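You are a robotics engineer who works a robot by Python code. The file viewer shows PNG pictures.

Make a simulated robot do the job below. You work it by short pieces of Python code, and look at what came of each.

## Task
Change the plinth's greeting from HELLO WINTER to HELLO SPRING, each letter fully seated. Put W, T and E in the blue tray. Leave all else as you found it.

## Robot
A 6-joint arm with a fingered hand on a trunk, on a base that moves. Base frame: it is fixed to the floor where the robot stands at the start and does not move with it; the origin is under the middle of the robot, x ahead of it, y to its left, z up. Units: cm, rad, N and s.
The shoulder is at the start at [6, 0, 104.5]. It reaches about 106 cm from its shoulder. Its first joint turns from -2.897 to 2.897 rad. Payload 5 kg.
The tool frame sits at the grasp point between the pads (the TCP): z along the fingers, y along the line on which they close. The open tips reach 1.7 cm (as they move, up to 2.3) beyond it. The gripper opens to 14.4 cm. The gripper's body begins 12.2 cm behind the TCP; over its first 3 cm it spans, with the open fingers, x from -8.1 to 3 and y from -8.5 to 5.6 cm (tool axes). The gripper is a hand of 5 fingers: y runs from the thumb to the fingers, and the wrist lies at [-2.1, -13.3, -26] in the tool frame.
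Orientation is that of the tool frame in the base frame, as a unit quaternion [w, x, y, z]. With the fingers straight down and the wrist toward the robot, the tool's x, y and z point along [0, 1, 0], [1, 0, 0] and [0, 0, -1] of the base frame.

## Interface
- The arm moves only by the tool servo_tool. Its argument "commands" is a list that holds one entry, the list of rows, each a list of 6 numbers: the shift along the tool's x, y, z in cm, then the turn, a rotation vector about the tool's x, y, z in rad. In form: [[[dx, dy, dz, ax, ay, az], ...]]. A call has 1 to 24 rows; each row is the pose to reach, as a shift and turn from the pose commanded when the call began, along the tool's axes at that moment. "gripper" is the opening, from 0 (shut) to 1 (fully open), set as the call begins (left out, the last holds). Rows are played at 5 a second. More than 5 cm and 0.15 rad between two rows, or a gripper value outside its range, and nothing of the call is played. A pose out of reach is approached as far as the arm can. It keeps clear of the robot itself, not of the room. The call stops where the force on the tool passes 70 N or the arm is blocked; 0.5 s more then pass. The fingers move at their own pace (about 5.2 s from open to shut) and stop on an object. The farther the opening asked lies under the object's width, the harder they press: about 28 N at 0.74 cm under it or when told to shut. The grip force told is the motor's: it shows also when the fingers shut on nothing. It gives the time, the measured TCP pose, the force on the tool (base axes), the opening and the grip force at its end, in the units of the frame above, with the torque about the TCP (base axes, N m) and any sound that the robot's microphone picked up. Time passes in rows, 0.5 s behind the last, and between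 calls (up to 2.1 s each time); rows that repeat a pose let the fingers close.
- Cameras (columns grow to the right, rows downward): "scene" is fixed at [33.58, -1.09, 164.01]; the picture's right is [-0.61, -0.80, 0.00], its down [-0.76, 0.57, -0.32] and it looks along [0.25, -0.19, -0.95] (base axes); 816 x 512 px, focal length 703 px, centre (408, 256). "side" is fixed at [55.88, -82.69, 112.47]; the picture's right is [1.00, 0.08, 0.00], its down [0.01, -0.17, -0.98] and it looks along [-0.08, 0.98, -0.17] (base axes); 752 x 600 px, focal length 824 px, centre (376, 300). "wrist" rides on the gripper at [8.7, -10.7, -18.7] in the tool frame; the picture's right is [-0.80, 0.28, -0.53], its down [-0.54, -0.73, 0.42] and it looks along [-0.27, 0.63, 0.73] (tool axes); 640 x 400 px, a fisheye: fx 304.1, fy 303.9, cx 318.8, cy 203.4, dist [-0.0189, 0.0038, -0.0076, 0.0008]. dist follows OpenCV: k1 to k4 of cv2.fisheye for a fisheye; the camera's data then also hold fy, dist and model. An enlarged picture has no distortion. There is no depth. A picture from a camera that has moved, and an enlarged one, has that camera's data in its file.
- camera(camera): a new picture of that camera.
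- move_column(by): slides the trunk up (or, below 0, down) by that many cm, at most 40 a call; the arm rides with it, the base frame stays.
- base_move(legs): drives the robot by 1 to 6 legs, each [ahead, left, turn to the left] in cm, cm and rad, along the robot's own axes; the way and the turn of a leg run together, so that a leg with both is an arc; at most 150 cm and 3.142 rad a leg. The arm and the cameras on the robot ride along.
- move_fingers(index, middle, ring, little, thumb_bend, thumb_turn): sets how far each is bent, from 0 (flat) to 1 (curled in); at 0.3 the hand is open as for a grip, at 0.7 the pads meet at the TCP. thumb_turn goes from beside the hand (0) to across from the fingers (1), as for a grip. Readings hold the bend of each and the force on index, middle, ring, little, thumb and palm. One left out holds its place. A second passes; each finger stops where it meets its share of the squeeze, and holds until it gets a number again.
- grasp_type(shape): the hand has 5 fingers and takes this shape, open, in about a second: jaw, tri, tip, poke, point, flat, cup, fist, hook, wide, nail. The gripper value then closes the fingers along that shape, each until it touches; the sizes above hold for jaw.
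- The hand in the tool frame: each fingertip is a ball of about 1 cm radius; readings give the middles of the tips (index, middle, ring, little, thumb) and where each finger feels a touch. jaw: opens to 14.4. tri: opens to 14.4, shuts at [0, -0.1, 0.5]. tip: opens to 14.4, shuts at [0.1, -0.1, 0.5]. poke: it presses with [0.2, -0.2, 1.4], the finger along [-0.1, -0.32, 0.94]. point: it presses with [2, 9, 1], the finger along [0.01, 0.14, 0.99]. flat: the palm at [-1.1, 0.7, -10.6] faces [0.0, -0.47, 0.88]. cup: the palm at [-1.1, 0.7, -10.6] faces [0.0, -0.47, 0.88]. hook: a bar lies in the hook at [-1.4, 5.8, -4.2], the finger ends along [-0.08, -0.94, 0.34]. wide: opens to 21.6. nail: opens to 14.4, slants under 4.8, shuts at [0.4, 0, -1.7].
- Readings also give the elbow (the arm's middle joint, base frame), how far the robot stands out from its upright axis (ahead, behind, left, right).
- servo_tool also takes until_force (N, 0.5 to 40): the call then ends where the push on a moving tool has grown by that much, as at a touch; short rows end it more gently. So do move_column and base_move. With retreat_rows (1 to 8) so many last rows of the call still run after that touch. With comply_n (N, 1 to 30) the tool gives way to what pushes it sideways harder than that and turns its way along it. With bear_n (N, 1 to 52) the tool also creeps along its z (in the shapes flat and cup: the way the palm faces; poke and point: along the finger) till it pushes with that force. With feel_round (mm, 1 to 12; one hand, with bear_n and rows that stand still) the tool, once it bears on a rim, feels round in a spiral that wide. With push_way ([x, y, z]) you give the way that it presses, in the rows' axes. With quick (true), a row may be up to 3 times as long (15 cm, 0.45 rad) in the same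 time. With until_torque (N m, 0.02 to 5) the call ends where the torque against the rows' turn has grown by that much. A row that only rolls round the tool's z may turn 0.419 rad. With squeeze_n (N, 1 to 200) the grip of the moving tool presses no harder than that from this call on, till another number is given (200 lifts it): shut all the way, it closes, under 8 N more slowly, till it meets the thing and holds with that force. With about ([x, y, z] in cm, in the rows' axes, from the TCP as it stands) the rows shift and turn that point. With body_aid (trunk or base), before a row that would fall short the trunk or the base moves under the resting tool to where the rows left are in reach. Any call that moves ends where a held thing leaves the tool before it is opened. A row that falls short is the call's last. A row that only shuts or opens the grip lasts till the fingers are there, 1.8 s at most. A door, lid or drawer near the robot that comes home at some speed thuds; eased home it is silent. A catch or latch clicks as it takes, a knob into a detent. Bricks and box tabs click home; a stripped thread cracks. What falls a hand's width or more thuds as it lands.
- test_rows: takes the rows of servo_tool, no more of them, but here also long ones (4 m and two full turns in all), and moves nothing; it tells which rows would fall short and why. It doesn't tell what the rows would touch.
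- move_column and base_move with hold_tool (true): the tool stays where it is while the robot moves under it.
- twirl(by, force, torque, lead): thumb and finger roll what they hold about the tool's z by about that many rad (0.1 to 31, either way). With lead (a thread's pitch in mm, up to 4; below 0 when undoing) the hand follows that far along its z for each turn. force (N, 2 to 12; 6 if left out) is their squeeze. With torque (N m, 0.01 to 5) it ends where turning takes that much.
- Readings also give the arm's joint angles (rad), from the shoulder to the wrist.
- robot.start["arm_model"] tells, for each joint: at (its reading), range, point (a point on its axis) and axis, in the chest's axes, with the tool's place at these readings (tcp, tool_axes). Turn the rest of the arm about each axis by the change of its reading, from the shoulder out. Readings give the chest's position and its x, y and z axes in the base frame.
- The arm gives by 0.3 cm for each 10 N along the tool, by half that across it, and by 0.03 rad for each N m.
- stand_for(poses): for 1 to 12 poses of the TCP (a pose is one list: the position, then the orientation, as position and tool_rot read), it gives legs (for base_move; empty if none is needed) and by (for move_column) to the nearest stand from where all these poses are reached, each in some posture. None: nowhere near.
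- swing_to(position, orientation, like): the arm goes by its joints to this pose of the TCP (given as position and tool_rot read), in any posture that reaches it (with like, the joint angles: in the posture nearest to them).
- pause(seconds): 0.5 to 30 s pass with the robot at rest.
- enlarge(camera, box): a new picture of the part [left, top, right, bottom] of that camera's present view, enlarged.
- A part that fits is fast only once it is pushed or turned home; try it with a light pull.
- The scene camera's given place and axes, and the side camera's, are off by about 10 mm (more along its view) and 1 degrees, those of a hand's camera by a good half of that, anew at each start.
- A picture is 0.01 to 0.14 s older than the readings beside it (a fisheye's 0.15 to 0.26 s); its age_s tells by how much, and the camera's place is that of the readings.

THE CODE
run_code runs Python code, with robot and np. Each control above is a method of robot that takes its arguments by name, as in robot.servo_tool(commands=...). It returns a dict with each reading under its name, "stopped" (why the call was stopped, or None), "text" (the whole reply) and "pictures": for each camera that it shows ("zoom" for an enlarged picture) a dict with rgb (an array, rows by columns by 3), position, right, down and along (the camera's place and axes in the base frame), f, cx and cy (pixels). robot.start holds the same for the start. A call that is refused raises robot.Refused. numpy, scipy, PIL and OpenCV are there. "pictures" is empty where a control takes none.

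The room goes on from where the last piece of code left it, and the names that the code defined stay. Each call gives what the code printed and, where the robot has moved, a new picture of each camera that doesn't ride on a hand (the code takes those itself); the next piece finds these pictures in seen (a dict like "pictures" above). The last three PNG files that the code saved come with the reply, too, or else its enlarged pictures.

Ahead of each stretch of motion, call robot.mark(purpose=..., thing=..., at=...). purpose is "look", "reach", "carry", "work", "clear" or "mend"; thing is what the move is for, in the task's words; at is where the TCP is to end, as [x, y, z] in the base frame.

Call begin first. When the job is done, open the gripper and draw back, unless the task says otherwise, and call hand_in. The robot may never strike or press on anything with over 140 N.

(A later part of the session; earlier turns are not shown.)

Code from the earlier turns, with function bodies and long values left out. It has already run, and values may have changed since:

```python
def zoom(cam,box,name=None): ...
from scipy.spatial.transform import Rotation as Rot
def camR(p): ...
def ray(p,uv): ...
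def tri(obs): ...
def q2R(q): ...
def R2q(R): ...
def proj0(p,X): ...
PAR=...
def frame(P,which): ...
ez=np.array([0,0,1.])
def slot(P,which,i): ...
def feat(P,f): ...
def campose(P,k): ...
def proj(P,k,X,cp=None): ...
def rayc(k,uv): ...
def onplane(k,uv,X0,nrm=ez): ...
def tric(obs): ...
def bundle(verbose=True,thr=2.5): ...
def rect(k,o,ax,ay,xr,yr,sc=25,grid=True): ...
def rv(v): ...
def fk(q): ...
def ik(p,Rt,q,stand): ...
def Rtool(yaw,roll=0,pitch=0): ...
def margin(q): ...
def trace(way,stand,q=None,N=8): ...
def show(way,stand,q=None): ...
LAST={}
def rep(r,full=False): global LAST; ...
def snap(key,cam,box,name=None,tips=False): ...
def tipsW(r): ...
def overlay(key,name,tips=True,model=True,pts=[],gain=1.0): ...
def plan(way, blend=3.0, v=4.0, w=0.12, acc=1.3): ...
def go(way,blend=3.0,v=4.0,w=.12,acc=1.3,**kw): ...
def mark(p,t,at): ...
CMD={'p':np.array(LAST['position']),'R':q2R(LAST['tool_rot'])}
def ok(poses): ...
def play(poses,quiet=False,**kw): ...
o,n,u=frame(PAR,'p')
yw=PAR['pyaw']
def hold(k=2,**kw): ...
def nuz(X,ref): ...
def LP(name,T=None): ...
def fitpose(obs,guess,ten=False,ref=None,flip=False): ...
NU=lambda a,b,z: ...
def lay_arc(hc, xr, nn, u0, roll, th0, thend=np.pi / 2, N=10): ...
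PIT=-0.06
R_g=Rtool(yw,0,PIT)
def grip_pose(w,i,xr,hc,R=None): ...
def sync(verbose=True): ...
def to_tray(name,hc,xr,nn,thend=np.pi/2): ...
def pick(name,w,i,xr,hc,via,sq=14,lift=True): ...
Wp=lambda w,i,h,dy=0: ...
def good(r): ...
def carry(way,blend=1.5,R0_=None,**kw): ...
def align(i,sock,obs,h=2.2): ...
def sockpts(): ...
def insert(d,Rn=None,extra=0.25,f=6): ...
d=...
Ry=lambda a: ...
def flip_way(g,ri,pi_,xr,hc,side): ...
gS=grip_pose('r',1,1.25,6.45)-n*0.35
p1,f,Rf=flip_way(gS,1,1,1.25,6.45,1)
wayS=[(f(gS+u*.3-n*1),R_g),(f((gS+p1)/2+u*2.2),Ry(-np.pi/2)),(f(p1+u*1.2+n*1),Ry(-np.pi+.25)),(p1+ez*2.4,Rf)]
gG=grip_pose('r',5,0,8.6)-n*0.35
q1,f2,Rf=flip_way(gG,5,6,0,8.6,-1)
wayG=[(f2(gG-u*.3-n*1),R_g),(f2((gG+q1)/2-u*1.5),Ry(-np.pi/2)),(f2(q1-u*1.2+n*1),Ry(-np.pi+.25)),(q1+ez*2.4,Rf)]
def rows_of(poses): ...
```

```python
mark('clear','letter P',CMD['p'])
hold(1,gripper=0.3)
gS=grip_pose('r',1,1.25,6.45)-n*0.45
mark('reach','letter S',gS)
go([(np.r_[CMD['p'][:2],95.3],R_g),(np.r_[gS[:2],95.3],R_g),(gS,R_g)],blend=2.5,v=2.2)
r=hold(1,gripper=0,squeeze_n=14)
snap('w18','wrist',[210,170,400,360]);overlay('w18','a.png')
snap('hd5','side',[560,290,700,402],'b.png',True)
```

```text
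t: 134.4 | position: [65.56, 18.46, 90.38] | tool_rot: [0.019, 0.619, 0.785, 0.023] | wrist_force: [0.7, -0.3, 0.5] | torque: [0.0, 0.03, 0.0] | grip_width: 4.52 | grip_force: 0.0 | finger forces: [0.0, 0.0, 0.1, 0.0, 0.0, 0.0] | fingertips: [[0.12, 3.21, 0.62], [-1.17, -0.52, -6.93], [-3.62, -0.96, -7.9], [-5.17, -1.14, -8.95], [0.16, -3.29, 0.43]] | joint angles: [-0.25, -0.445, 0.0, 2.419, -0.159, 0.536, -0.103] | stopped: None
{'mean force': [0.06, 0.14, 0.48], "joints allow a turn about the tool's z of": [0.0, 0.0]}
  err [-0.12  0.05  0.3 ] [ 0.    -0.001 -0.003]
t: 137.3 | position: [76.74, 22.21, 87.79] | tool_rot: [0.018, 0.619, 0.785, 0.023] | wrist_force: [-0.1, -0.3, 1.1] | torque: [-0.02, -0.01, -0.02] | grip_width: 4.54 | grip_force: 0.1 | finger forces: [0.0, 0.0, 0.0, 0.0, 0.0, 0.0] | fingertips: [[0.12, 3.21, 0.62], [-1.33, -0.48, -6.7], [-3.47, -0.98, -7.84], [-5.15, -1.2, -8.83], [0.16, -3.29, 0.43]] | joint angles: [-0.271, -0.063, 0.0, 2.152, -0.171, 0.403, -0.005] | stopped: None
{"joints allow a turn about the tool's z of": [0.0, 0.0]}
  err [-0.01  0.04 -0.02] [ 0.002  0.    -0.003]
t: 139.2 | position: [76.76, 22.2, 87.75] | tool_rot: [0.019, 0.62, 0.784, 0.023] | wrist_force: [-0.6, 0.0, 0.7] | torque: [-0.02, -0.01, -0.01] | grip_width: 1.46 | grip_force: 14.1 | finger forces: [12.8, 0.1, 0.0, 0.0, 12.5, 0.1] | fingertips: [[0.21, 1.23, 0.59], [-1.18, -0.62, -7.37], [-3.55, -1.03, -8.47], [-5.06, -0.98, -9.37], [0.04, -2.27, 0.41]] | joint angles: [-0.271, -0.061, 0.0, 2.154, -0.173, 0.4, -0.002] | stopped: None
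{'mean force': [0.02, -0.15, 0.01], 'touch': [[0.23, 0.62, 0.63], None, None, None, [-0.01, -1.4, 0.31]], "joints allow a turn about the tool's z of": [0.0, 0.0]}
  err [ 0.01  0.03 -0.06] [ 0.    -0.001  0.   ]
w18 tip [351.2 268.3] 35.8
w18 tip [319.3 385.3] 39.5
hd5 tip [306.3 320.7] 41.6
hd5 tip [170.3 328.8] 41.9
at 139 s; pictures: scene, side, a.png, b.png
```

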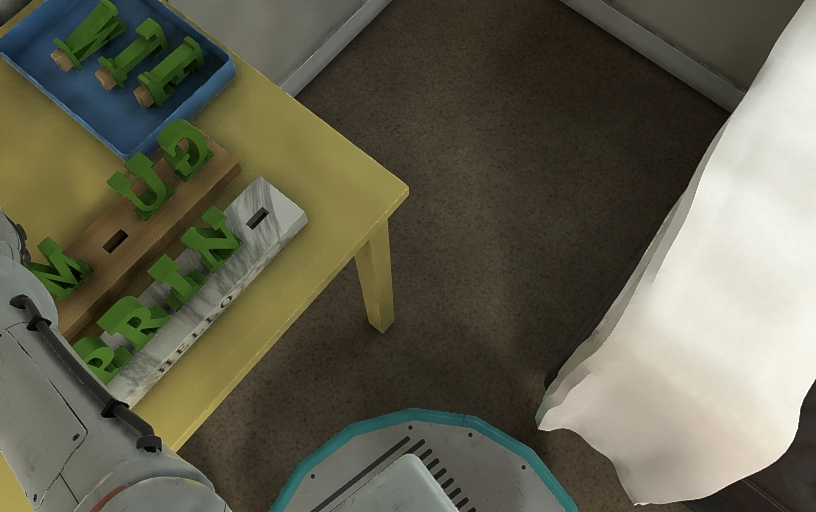

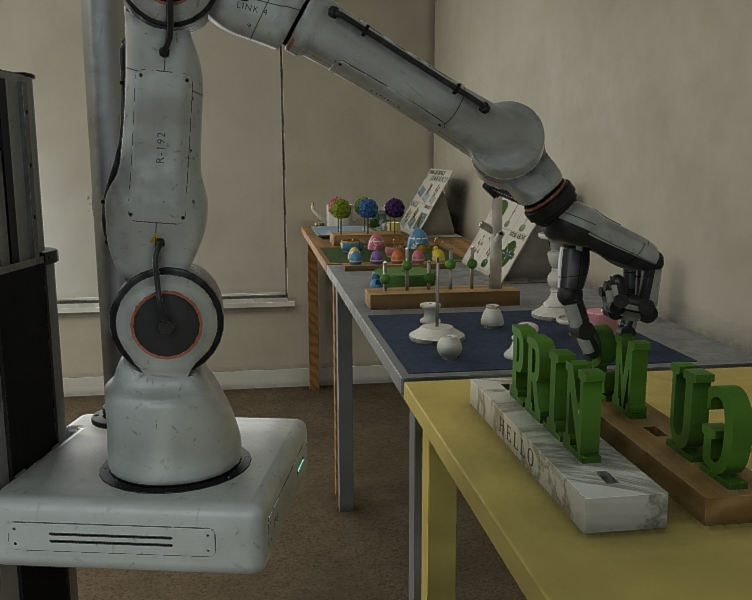

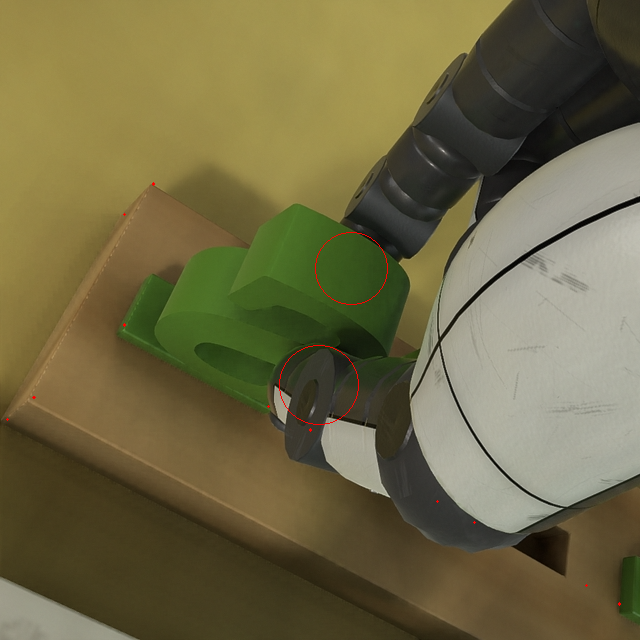

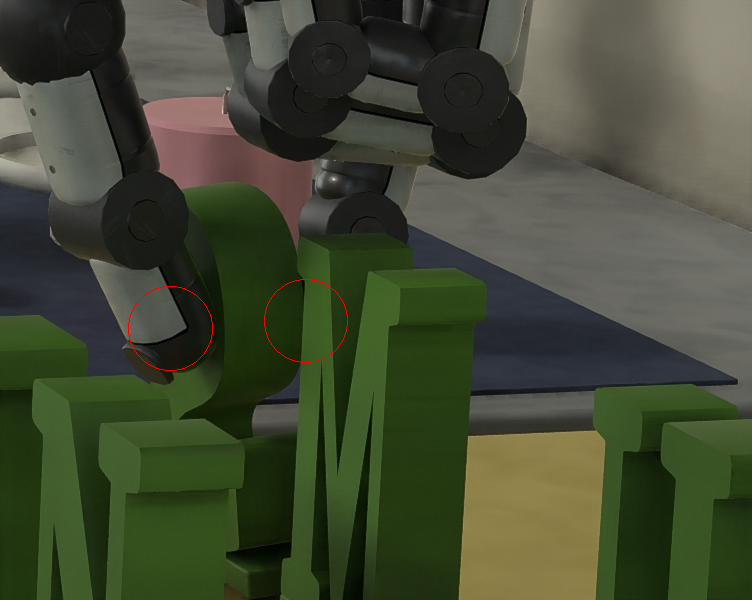

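```python
assert good(LAST)
p1=grip_pose('p',1,-1.25,6.45,Rf)-n*0.5
mark('carry','letter S',p1)
p0=CMD['p'].copy()
play([(p0+ez*h,R_g) for h in(.35,.9,1.6,2.6,3.9)]+[(p0+ez*5.0+u*.2-n*.3,R_g),(f(p0+u*.4-n*.8),R_g)])
ps=plan([(f((p0+p1)/2+u*2.4),Ry(-np.pi/2)),(f(p1+u*1.4+n*1)-ez*.3,Ry(-np.pi+.3)),(p1+ez*4.2+u*.7,Rf)],blend=2,v=2,w=.147,acc=1.2)
print(len(ps));play(ps)
go([(p1+ez*2.4,Rf)],v=1,acc=.6)
rep(robot.pause(seconds=0.5))
snap('w20','wrist',[225,240,315,330],'b.png')
snap('hd10','side',[470,320,595,420],'c.png')
snap('hs10','scene',[0,360,136,445.3],'a.png')
```

```text
t: 141.1 | position: [75.98, 22.43, 93.39] | tool_rot: [0.019, 0.619, 0.785, 0.023] | wrist_force: [0.5, 0.2, -1.7] | torque: [-0.01, -0.03, -0.03] | grip_width: 1.46 | grip_force: 14.5 | finger forces: [13.0, 0.1, 0.1, 0.0, 13.0, 0.0] | fingertips: [[0.21, 1.45, 0.67], [-1.18, -0.37, -8.28], [-3.57, -0.62, -9.31], [-5.2, -0.78, -10.03], [0.04, -2.27, 0.41]] | joint angles: [-0.283, -0.14, 0.0, 2.087, -0.215, 0.569, -0.044] | stopped: None
{'touch': [[0.25, 0.65, 0.59], None, None, None, [0.07, -1.35, 0.26]], "joints allow a turn about the tool's z of": [0.0, 0.0]}
  err [ 0.1   0.06 -0.01] [ 0.    -0.001 -0.003]
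23
t: 146.9 | position: [63.4, 25.94, 92.8] | tool_rot: [0.025, 0.784, -0.62, -0.02] | wrist_force: [-0.6, -0.5, -1.1] | torque: [0.02, -0.02, 0.01] | grip_width: 1.46 | grip_force: 14.0 | finger forces: [13.1, 0.0, 0.0, 0.1, 13.2, 0.0] | fingertips: [[0.21, 1.45, 0.67], [-1.18, -0.37, -8.28], [-3.66, -0.63, -9.29], [-5.2, -0.78, -10.03], [0.04, -2.27, 0.41]] | joint angles: [-0.449, 0.41, 0.0, 1.435, -0.939, 2.634, 2.279] | stopped: None
{'touch': [[0.23, 0.71, 0.59], None, None, None, [0.03, -1.24, 0.24]], "joints allow a turn about the tool's z of": [0.524, -5.411]}
  err [-0.1   0.04  0.04] [-0.004 -0.     0.   ]
t: 148.0 | position: [63.67, 25.31, 91.02] | tool_rot: [0.026, 0.784, -0.62, -0.019] | wrist_force: [-0.8, -1.2, -0.3] | torque: [-0.01, 0.01, 0.0] | grip_width: 1.46 | grip_force: 13.7 | finger forces: [13.2, 0.0, 0.0, 0.0, 13.2, 0.1] | fingertips: [[0.21, 1.45, 0.67], [-1.18, -0.37, -8.28], [-3.66, -0.63, -9.29], [-5.2, -0.78, -10.03], [0.04, -2.27, 0.41]] | joint angles: [-0.436, 0.419, 0.0, 1.468, -0.878, 2.546, 2.334] | stopped: None
{'touch': [[0.25, 0.75, 0.58], None, None, None, [0.08, -1.42, 0.32]], "joints allow a turn about the tool's z of": [0.524, -3.316]}
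  err [0.01 0.09 0.06] [-0.004  0.002  0.   ]
t: 148.5 | position: [63.67, 25.33, 91.04] | tool_rot: [0.025, 0.784, -0.62, -0.02] | wrist_force: [-0.2, -0.6, -0.4] | torque: [-0.04, -0.03, 0.02] | grip_width: 1.46 | grip_force: 13.7 | finger forces: [13.2, 0.0, 0.0, 0.1, 13.0, 0.1] | fingertips: [[0.21, 1.45, 0.67], [-1.18, -0.37, -8.28], [-3.66, -0.63, -9.29], [-5.2, -0.78, -10.03], [0.04, -2.27, 0.41]] | joint angles: [-0.436, 0.417, 0.0, 1.468, -0.878, 2.546, 2.334] | stopped: None
{'mean force': [-0.02, -0.08, -0.57], 'touch': [[0.19, 0.71, 0.59], None, None, None, [0.09, -1.38, 0.34]]}
at 149 s; pictures: scene, side, b.png, c.png, a.png
```

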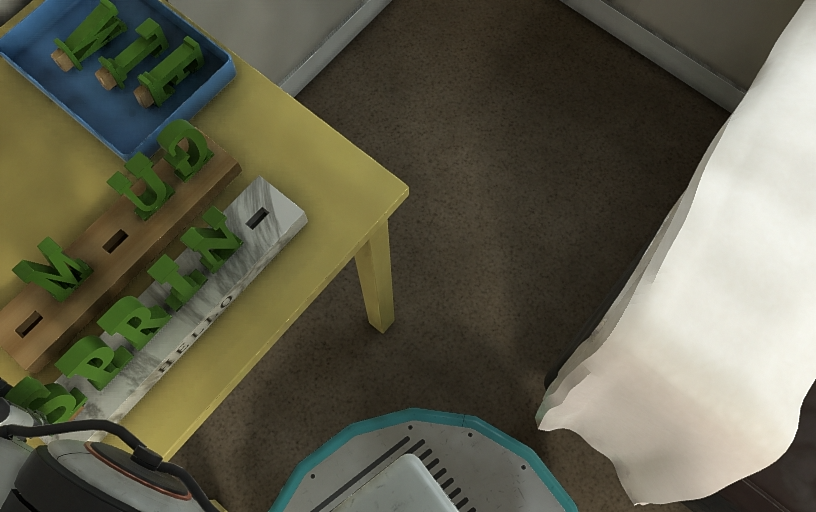

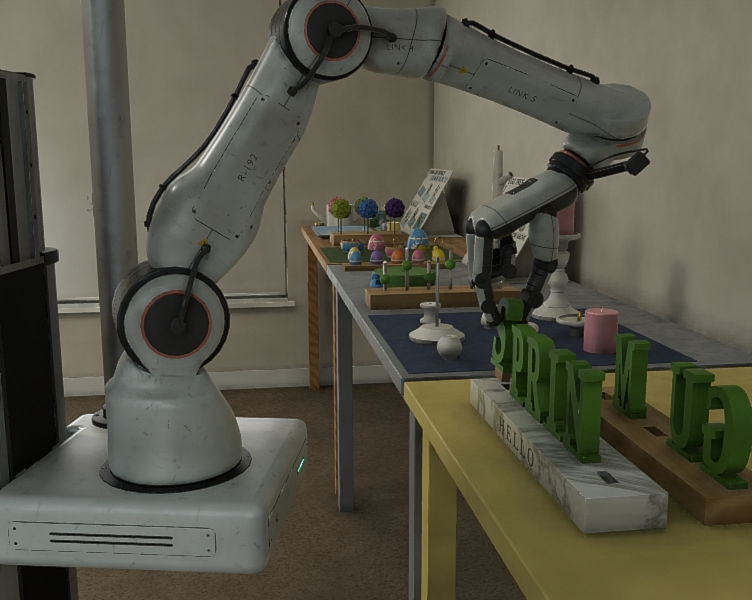

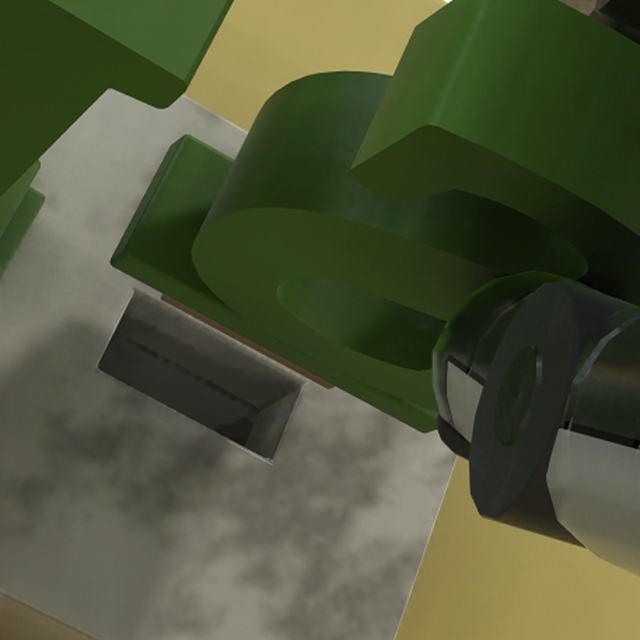

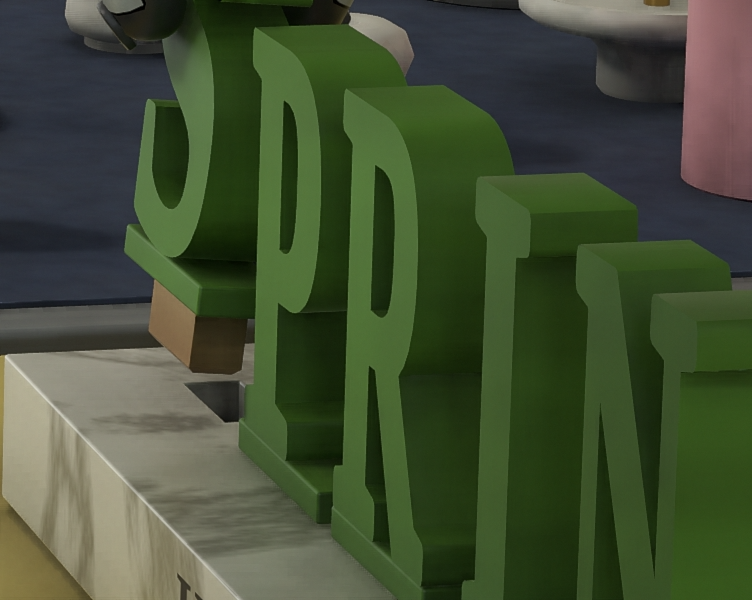

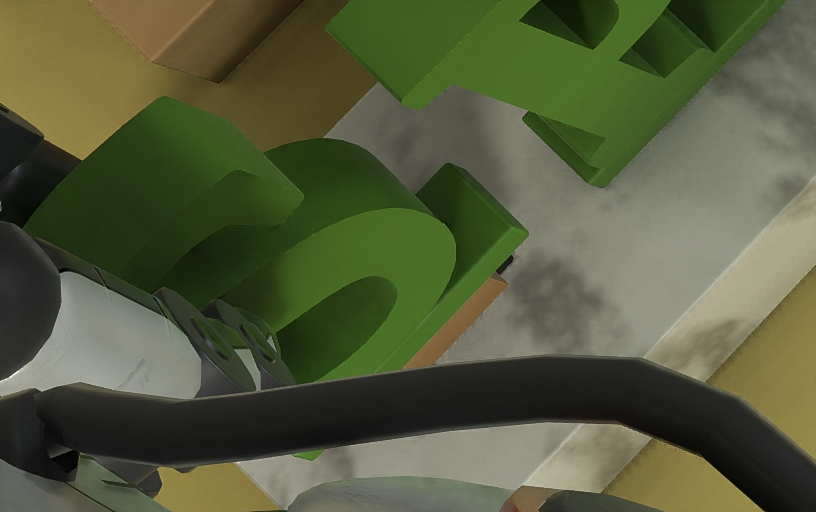

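```python
X,R,d=align(1,[('hd10','fl',(184,382)),('hd10','fr',(222,422)),('hs10','fr',(515,258)),('w20','br',(97,368)),('w20','bl',(273,464)),('w20','fl',(305,381)),('w20','fr',(133,288))],
[('hd10','Tflb',(149,332)),('hd10','Tfrb',(190,373)),('hd10','Tbrb',(243,373)),('hd10','Fflb',(124,252)),('hd10','Fflt',(127,225)),('hd10','Ffrb',(195,318)),
('hs10','Ffrb',(529,234)),('hs10','Fbrt',(449,162)),('hs10','Fflb',(313,461)),('hs10','Tfrb',(507,283)),
('w20','Tbrb',(161,298)),('w20','Tblb',(331,388)),('w20','Fbrb',(110,264)),('w20','Ffrt',(186,133)),('w20','Fblb',(428,433))])
# tilt cue: slope of the tenon's upright edge against a true vertical at that place
a=proj(PAR,'hd10',X);b=proj(PAR,'hd10',X+ez);print('vertical slope',(b-a)[0]/(a-b)[1],'tenon edge',(195-190)/(371-318),(154-149)/(331-281))
snap('hd11','side',[480,290,560,390],'a.png')
```

```text
{'hd10': [[2.1, -1.2], [6.1, -2.1]], 'hs10': [[-2.3, -2.3]], 'w20': [[18.6, 14.4], [17.2, 10.4], [14.1, 20.9], [17.3, 22.5]]}
foot [-0.7   0.11  2.63] tenon tip [-0.82  0.12  1.13] rot(n,u,z) [0.012 0.076 0.006] sd [0.01  0.011 0.016 0.005 0.01  0.004]
res [[1.0, -0.0], [-0.0, -4.0], [-5.0, -2.0], [0.0, 0.0], [0.0, -1.0], [1.0, -1.0], [3.0, -1.0], [1.0, 1.0], [1.0, -2.0], [1.0, 1.0], [1.0, 2.0], [-2.0, 1.0], [2.0, 0.0], [0.0, 3.0], [-1.0, -1.0]]
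vertical slope 0.028831733323045408 tenon edge 0.09433962264150944 0.1
at 149 s; pictures: a.png
```

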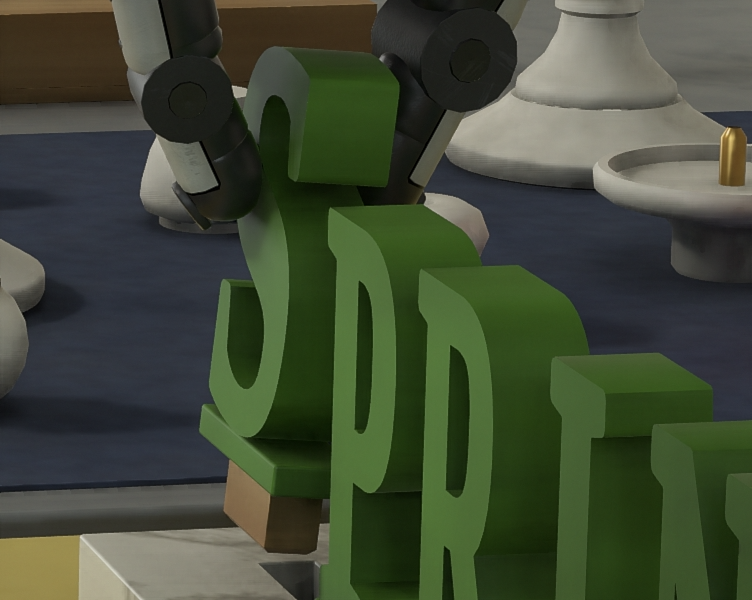

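```python
def correct(i,d,rot,hh=0.5):
    Rc=rv(-(n*rot[0]+u*rot[1]+ez*rot[2]));s=slot(PAR,'p',i)
    arm=s+d-CMD['p'];arm[:2]+=0
    pn=s+ez*hh-Rc@arm
    go([(pn,Rc@CMD['R'])],v=.5,w=.03,acc=.4)
    rep(robot.pause(seconds=0.5))
correct(1,d,(0.006,0.07,0))
snap('w20','wrist',[225,240,315,330],'b.png')
snap('hd10','side',[470,320,595,420],'c.png')
snap('hs10','scene',[0,360,136,445.3],'a.png')
```

```text
t: 149.8 | position: [63.87, 25.37, 90.3] | tool_rot: [-0.003, 0.784, -0.621, 0.005] | wrist_force: [-0.4, -0.2, -0.3] | torque: [0.08, -0.03, 0.0] | grip_width: 1.46 | grip_force: 14.1 | finger forces: [13.2, 0.0, 0.1, 0.0, 13.2, 0.1] | fingertips: [[0.21, 1.45, 0.67], [-1.18, -0.37, -8.28], [-3.66, -0.63, -9.29], [-5.2, -0.78, -10.03], [0.04, -2.27, 0.41]] | joint angles: [-0.442, 0.37, 0.0, 1.529, -0.766, 2.379, 2.459] | stopped: None
{'touch': [[0.26, 0.66, 0.61], None, None, None, [0.09, -1.29, 0.22]], "joints allow a turn about the tool's z of": [0.524, -3.142]}
  err [-0.04  0.17 -0.03] [ 0.001 -0.002  0.001]
t: 150.3 | position: [63.88, 25.36, 90.32] | tool_rot: [-0.003, 0.784, -0.621, 0.004] | wrist_force: [0.8, 0.5, 0.2] | torque: [-0.02, 0.0, -0.01] | grip_width: 1.46 | grip_force: 13.9 | finger forces: [13.2, 0.1, 0.1, 0.0, 13.2, 0.1] | fingertips: [[0.21, 1.45, 0.67], [-1.18, -0.37, -8.28], [-3.66, -0.63, -9.29], [-5.2, -0.78, -10.03], [0.04, -2.27, 0.41]] | joint angles: [-0.442, 0.37, 0.0, 1.529, -0.766, 2.379, 2.457] | stopped: None
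{'mean force': [-0.08, -0.07, -0.63], 'touch': [[0.15, 0.76, 0.58], None, None, None, [0.11, -1.41, 0.28]]}
at 150 s; pictures: scene, side, b.png, c.png, a.png
```

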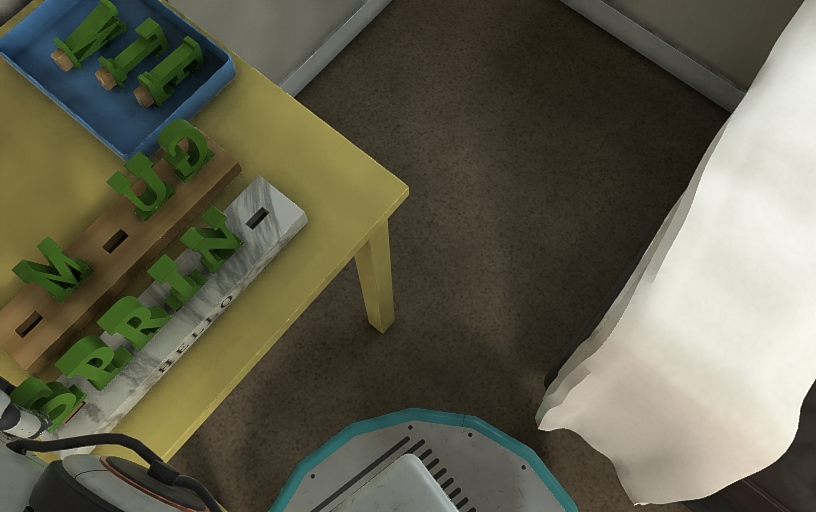

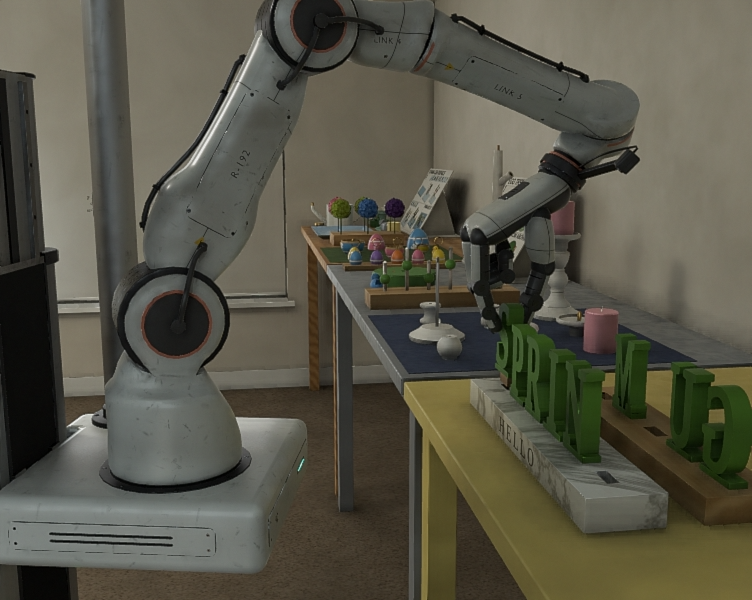

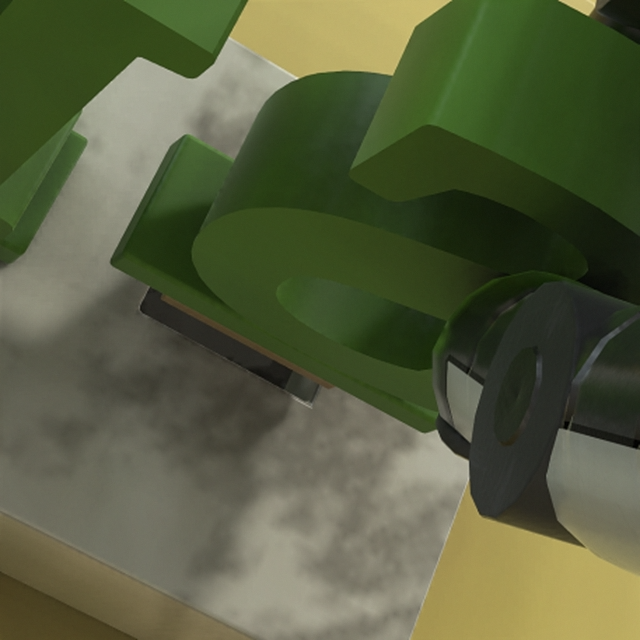

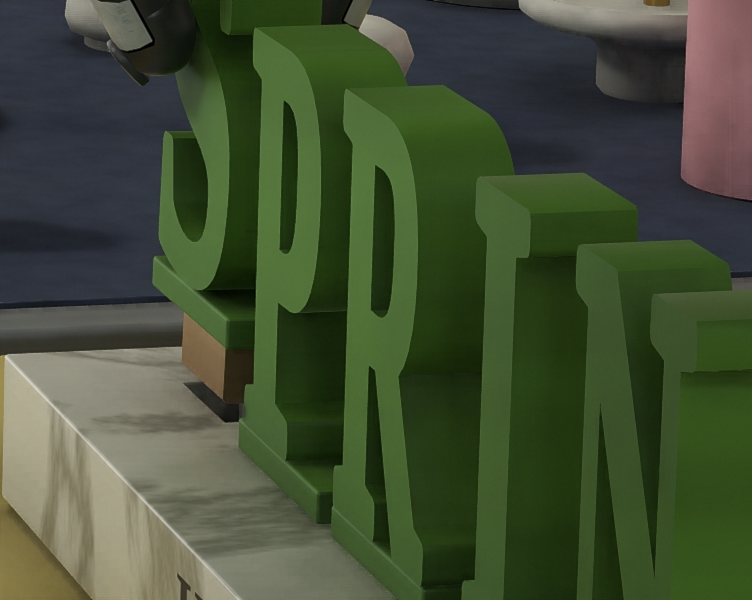

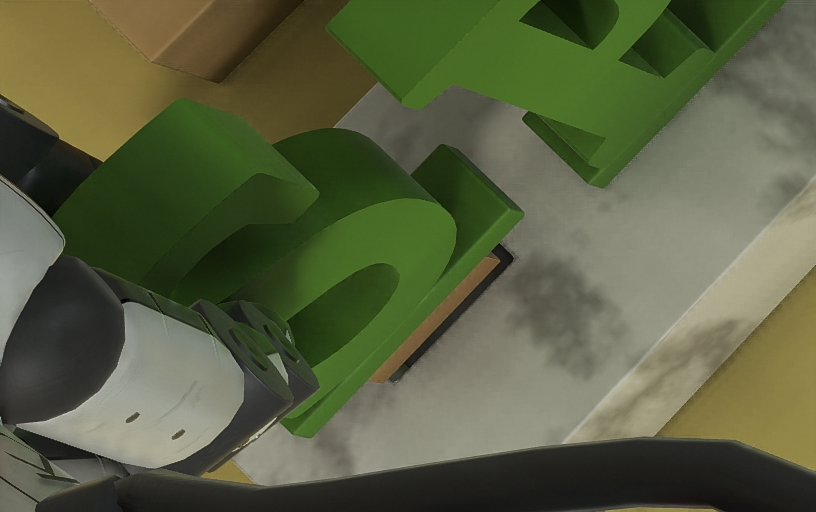

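```python
X,R,d=align(1,[('hd10','fl',(184,382)),('hd10','fr',(222,422)),('hs10','fr',(515,258)),('hs10','fl',(395,384)),('w20','br',(139,311)),('w20','bl',(313,407))],
[('hd10','Tflb',(182,364)),('hd10','Tfrb',(223,404)),('hd10','Fflb',(152,285)),('hd10','Fflt',(153,257)),('hd10','Ffrb',(224,350)),
('hs10','Ffrb',(524,214)),('hs10','Fbrt',(442,143)),('hs10','Fflb',(309,438)),('hs10','Tfrb',(500,261)),('hs10','Tflb',(384,384)),
('w20','Tbrb',(161,298)),('w20','Tblb',(331,388)),('w20','Fbrb',(110,264)),('w20','Ffrt',(186,133)),('w20','Fblb',(428,433))])
if np.linalg.norm(d[:2])<.3:
    insert(d)
    snap('hs10','scene',[0,360,136,445.3],'a.png')
    snap('hd10','side',[470,320,595,420],'c.png')
```

```text
{'hd10': [[2.1, -1.2], [6.1, -2.1]], 'hs10': [[-2.3, -2.3], [-3.9, -2.2]], 'w20': [[13.8, 14.0], [12.9, 11.0]]}
foot [-0.08  0.04  1.98] tenon tip [-0.09  0.05  0.48] rot(n,u,z) [0.007 0.01  0.005] sd [0.011 0.012 0.021 0.006 0.012 0.004]
res [[-1.0, -2.0], [-1.0, -5.0], [-1.0, -2.0], [-1.0, -2.0], [-0.0, -2.0], [5.0, 0.0], [4.0, 2.0], [5.0, -0.0], [2.0, -0.0], [1.0, -2.0], [0.0, 3.0], [-3.0, 2.0], [2.0, 2.0], [0.0, 5.0], [-1.0, 1.0]]
t: 152.7 | position: [64.01, 25.24, 88.38] | tool_rot: [-0.003, 0.784, -0.621, 0.004] | wrist_force: [0.2, -0.6, 0.3] | torque: [0.01, 0.06, 0.02] | grip_width: 1.46 | grip_force: 13.9 | finger forces: [14.1, 0.0, 0.0, 0.0, 13.6, 0.0] | fingertips: [[0.21, 1.45, 0.67], [-1.18, -0.37, -8.28], [-3.66, -0.63, -9.29], [-5.2, -0.78, -10.03], [0.13, -2.22, 0.4]] | joint angles: [-0.44, 0.387, 0.0, 1.55, -0.721, 2.309, 2.499] | stopped: stopped in row 8: the force on the tool changed by as much as was asked; the commanded pose now lies on the row's line, as far along as the tool got
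{'touch': [[0.21, 0.75, 0.63], None, None, None, [0.13, -1.31, 0.31]], "joints allow a turn about the tool's z of": [0.524, -3.142], 'stopped in row 8': "the force on the tool changed by as much as was asked; the commanded pose now lies on the row's line, as far along as the tool got"}
went down 1.95 of 1.98
at 153 s; pictures: scene, side, a.png, c.png
```

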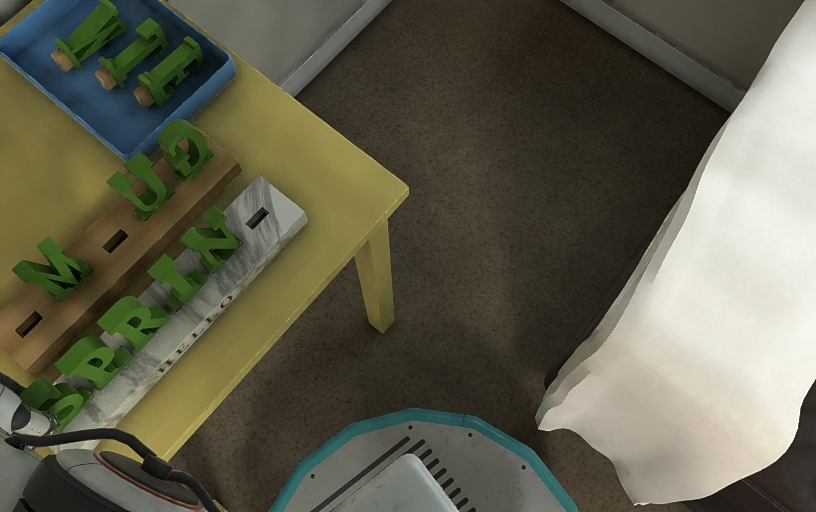

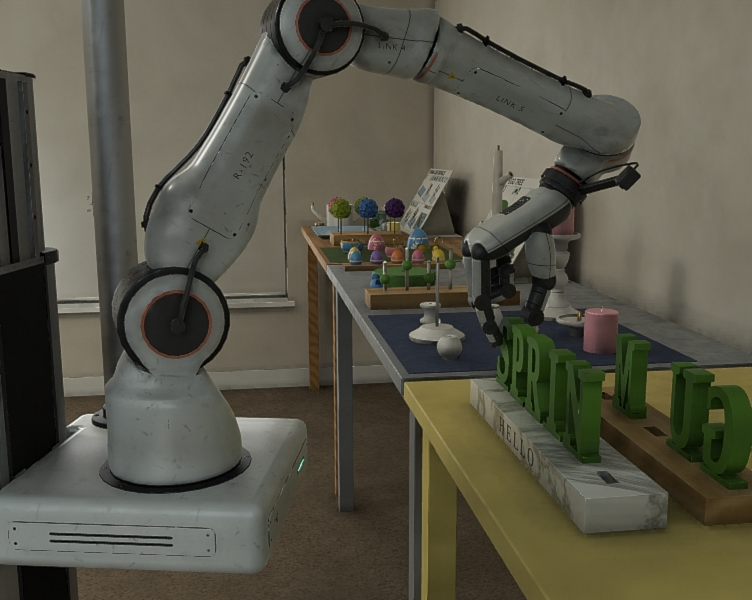

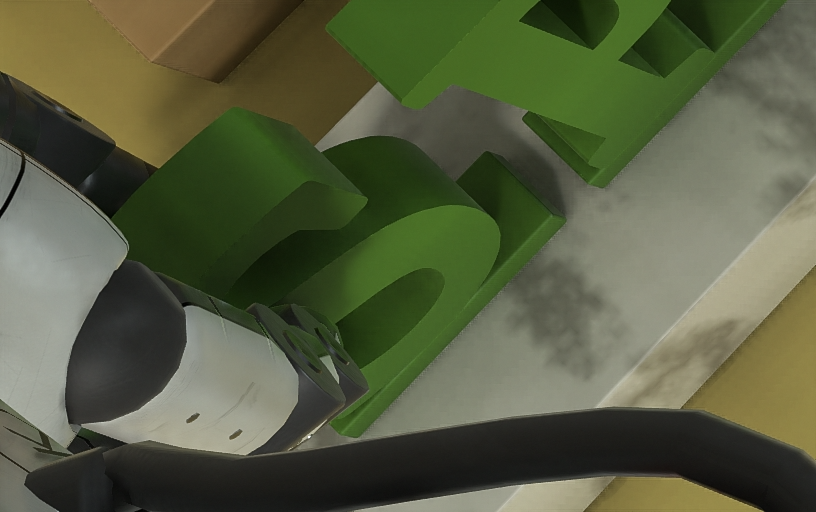

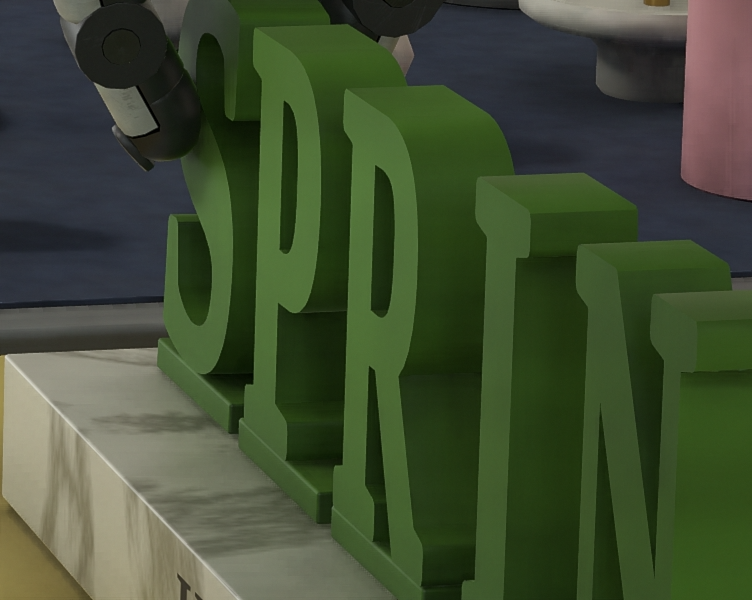

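```python
CMD['p'],CMD['R']=sync()
mark('clear','letter S',CMD['p']+ez*6)
hold(1,gripper=0.3)
go([(CMD['p']+ez*6,CMD['R'])],v=2.2)
gG=grip_pose('r',5,0,8.56)-n*0.1+u*0.05
mark('reach','letter G',gG)
p0=CMD['p'].copy();e=np.r_[gG[:2],94.0]
ps=plan([((p0+e)/2+ez*3,Ry(-np.pi/2)),(e,R_g)],blend=8,v=3,w=.147,acc=1.8);print(len(ps))
play(ps)
go([(gG,R_g)],v=1.6)
snap('hd5','side',[640,350,752,440],'b.png',True)
snap('w18','wrist',[210,170,400,360]);overlay('w18','a.png')
```

```text
sync [ 0.01 -0.07 -0.  ] [-0.0001 -0.0001  0.0001] measured-cmd [-0.01  0.07  0.  ]
t: 154.4 | position: [64.03, 25.25, 88.36] | tool_rot: [-0.003, 0.784, -0.621, 0.004] | wrist_force: [0.1, -0.3, -0.5] | torque: [-0.01, -0.02, -0.02] | grip_width: 4.68 | grip_force: 0.1 | finger forces: [0.1, 0.0, 0.0, 0.0, 0.1, 0.1] | fingertips: [[-0.01, 3.27, 0.51], [-1.21, -0.44, -7.02], [-3.44, -1.04, -8.1], [-5.19, -1.14, -8.81], [-0.05, -3.34, 0.37]] | joint angles: [-0.44, 0.387, 0.0, 1.552, -0.719, 2.307, 2.501] | stopped: None
{'mean force': [-0.03, -0.06, 0.32], "joints allow a turn about the tool's z of": [0.524, -3.142]}
  err [ 0.01  0.08 -0.02] [-0.    -0.003  0.001]
t: 155.5 | position: [63.94, 25.19, 94.47] | tool_rot: [-0.005, 0.784, -0.621, 0.004] | wrist_force: [-0.2, -0.5, -0.1] | torque: [0.04, -0.01, -0.04] | grip_width: 4.69 | grip_force: 0.1 | finger forces: [0.1, 0.0, 0.0, 0.0, 0.0, 0.1] | fingertips: [[-0.01, 3.27, 0.51], [-1.22, -0.55, -6.74], [-3.57, -1.0, -7.89], [-5.09, -1.27, -8.85], [-0.05, -3.34, 0.37]] | joint angles: [-0.44, 0.347, 0.0, 1.456, -0.902, 2.564, 2.328] | stopped: None
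{"joints allow a turn about the tool's z of": [0.524, -3.316]}
  err [-0.08  0.02  0.09] [ 0.003 -0.006  0.001]
23
t: 161.1 | position: [82.94, -3.84, 94.15] | tool_rot: [0.019, 0.62, 0.784, 0.023] | wrist_force: [-0.3, 0.3, 0.4] | torque: [-0.04, 0.01, -0.03] | grip_width: 4.68 | grip_force: 0.1 | finger forces: [0.0, 0.1, 0.0, 0.0, 0.0, 0.0] | fingertips: [[-0.01, 3.27, 0.51], [-1.22, -0.55, -6.74], [-3.57, -1.0, -7.89], [-5.09, -1.27, -8.85], [-0.05, -3.34, 0.37]] | joint angles: [0.337, 0.077, 0.0, 1.834, 0.361, 0.805, -1.121] | stopped: None
{"joints allow a turn about the tool's z of": [0.349, -1.571]}
  err [-0.13 -0.05  0.15] [ 0.    -0.001  0.   ]
t: 162.3 | position: [82.87, -3.8, 89.96] | tool_rot: [0.019, 0.62, 0.784, 0.022] | wrist_force: [0.4, 0.1, 0.1] | torque: [0.02, 0.0, -0.02] | grip_width: 4.68 | grip_force: 0.0 | finger forces: [0.0, 0.1, 0.0, 0.1, 0.0, 0.0] | fingertips: [[-0.01, 3.27, 0.51], [-1.22, -0.55, -6.74], [-3.57, -1.0, -7.89], [-5.09, -1.27, -8.85], [-0.05, -3.34, 0.37]] | joint angles: [0.335, 0.11, 0.0, 1.902, 0.464, 0.707, -1.187] | stopped: None
{"joints allow a turn about the tool's z of": [0.175, -1.571]}
  err [-0.2  -0.01  0.04] [ 0.002 -0.003  0.   ]
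hd5 tip [792.8 270.7] 68.9
hd5 tip [368.3 307.4] 69.8
w18 tip [375.4 215.3] 34.3
w18 tip [305. 432.] 41.1
at 162 s; pictures: scene, side, b.png, a.png
```

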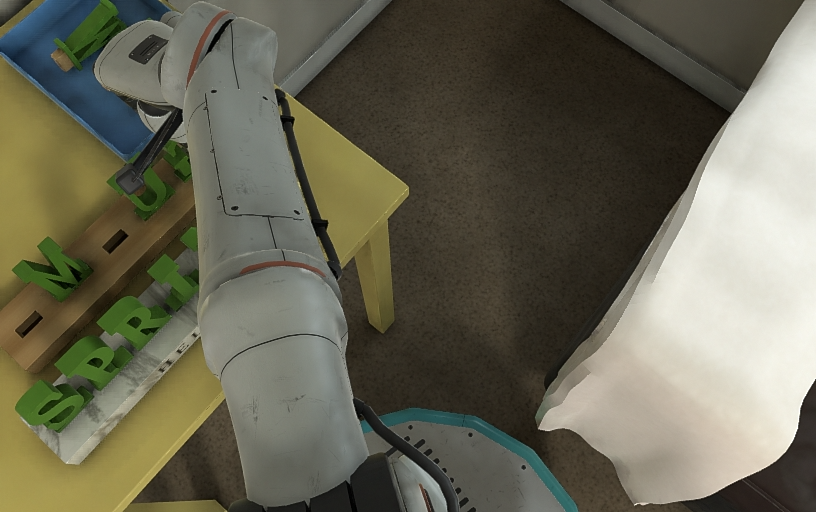

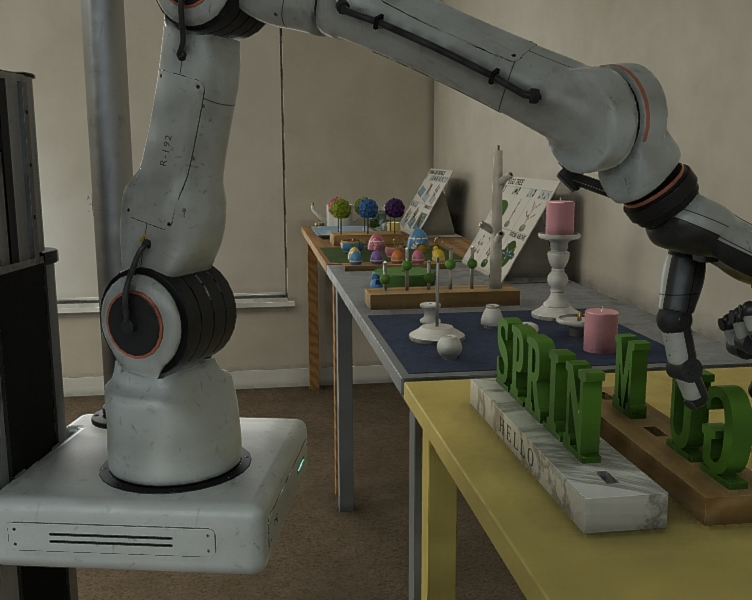

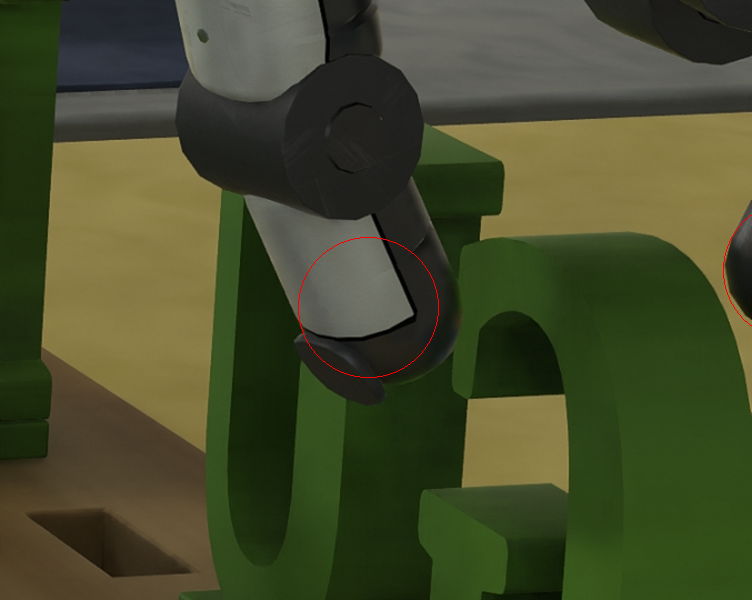

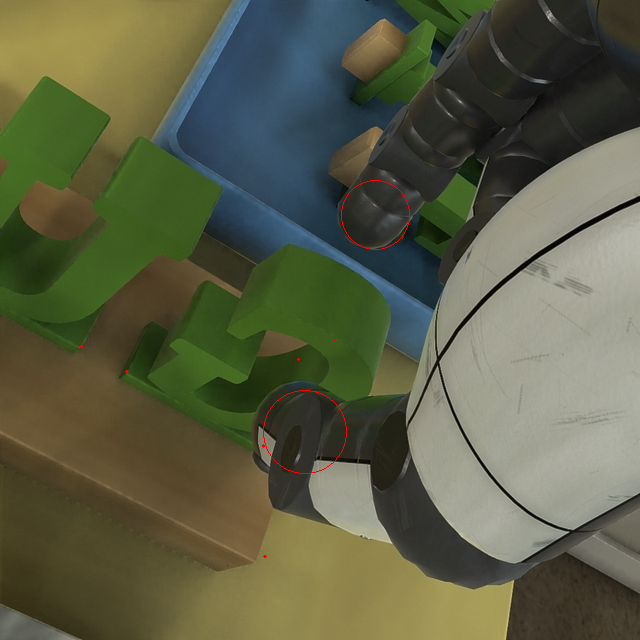

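```python
print(proj(PAR,'hd5',slot(PAR,'r',5)-n*.95+ez*8.58))
r=play([(CMD['p']+ez*0.2,R_g)]*7,gripper=0,squeeze_n=14)
snap('hd5','side',[640,350,752,440],'b.png',True)
snap('w18','wrist',[210,170,400,360]);overlay('w18','a.png')
```

```text
[542.77102404 296.47830212]
t: 164.2 | position: [82.91, -3.79, 90.23] | tool_rot: [0.019, 0.62, 0.784, 0.023] | wrist_force: [0.8, 1.1, 0.0] | torque: [0.01, 0.01, 0.0] | grip_width: 1.55 | grip_force: 14.0 | finger forces: [2.9, 0.1, 0.0, 0.0, 3.0, 0.0] | fingertips: [[0.15, 1.79, 0.62], [-1.22, -0.52, -6.69], [-3.57, -1.0, -7.89], [-5.09, -1.27, -8.85], [-0.02, -2.01, 0.41]] | joint angles: [0.335, 0.108, 0.0, 1.899, 0.457, 0.71, -1.182] | stopped: None
{'mean force': [0.0, 0.11, 0.19], 'touch': [[0.1, 0.98, 0.64], None, None, None, [0.01, -1.08, 0.54]], "joints allow a turn about the tool's z of": [0.175, -1.571]}
  err [-0.16  0.    0.11] [ 0.    -0.001  0.   ]
hd5 tip [695.7 266.6] 69.0
hd5 tip [457.7 282.2] 69.6
w18 tip [357.9 254.8] 35.5
w18 tip [324.1 380.2] 39.5
at 164 s; pictures: scene, side, b.png, a.png
```

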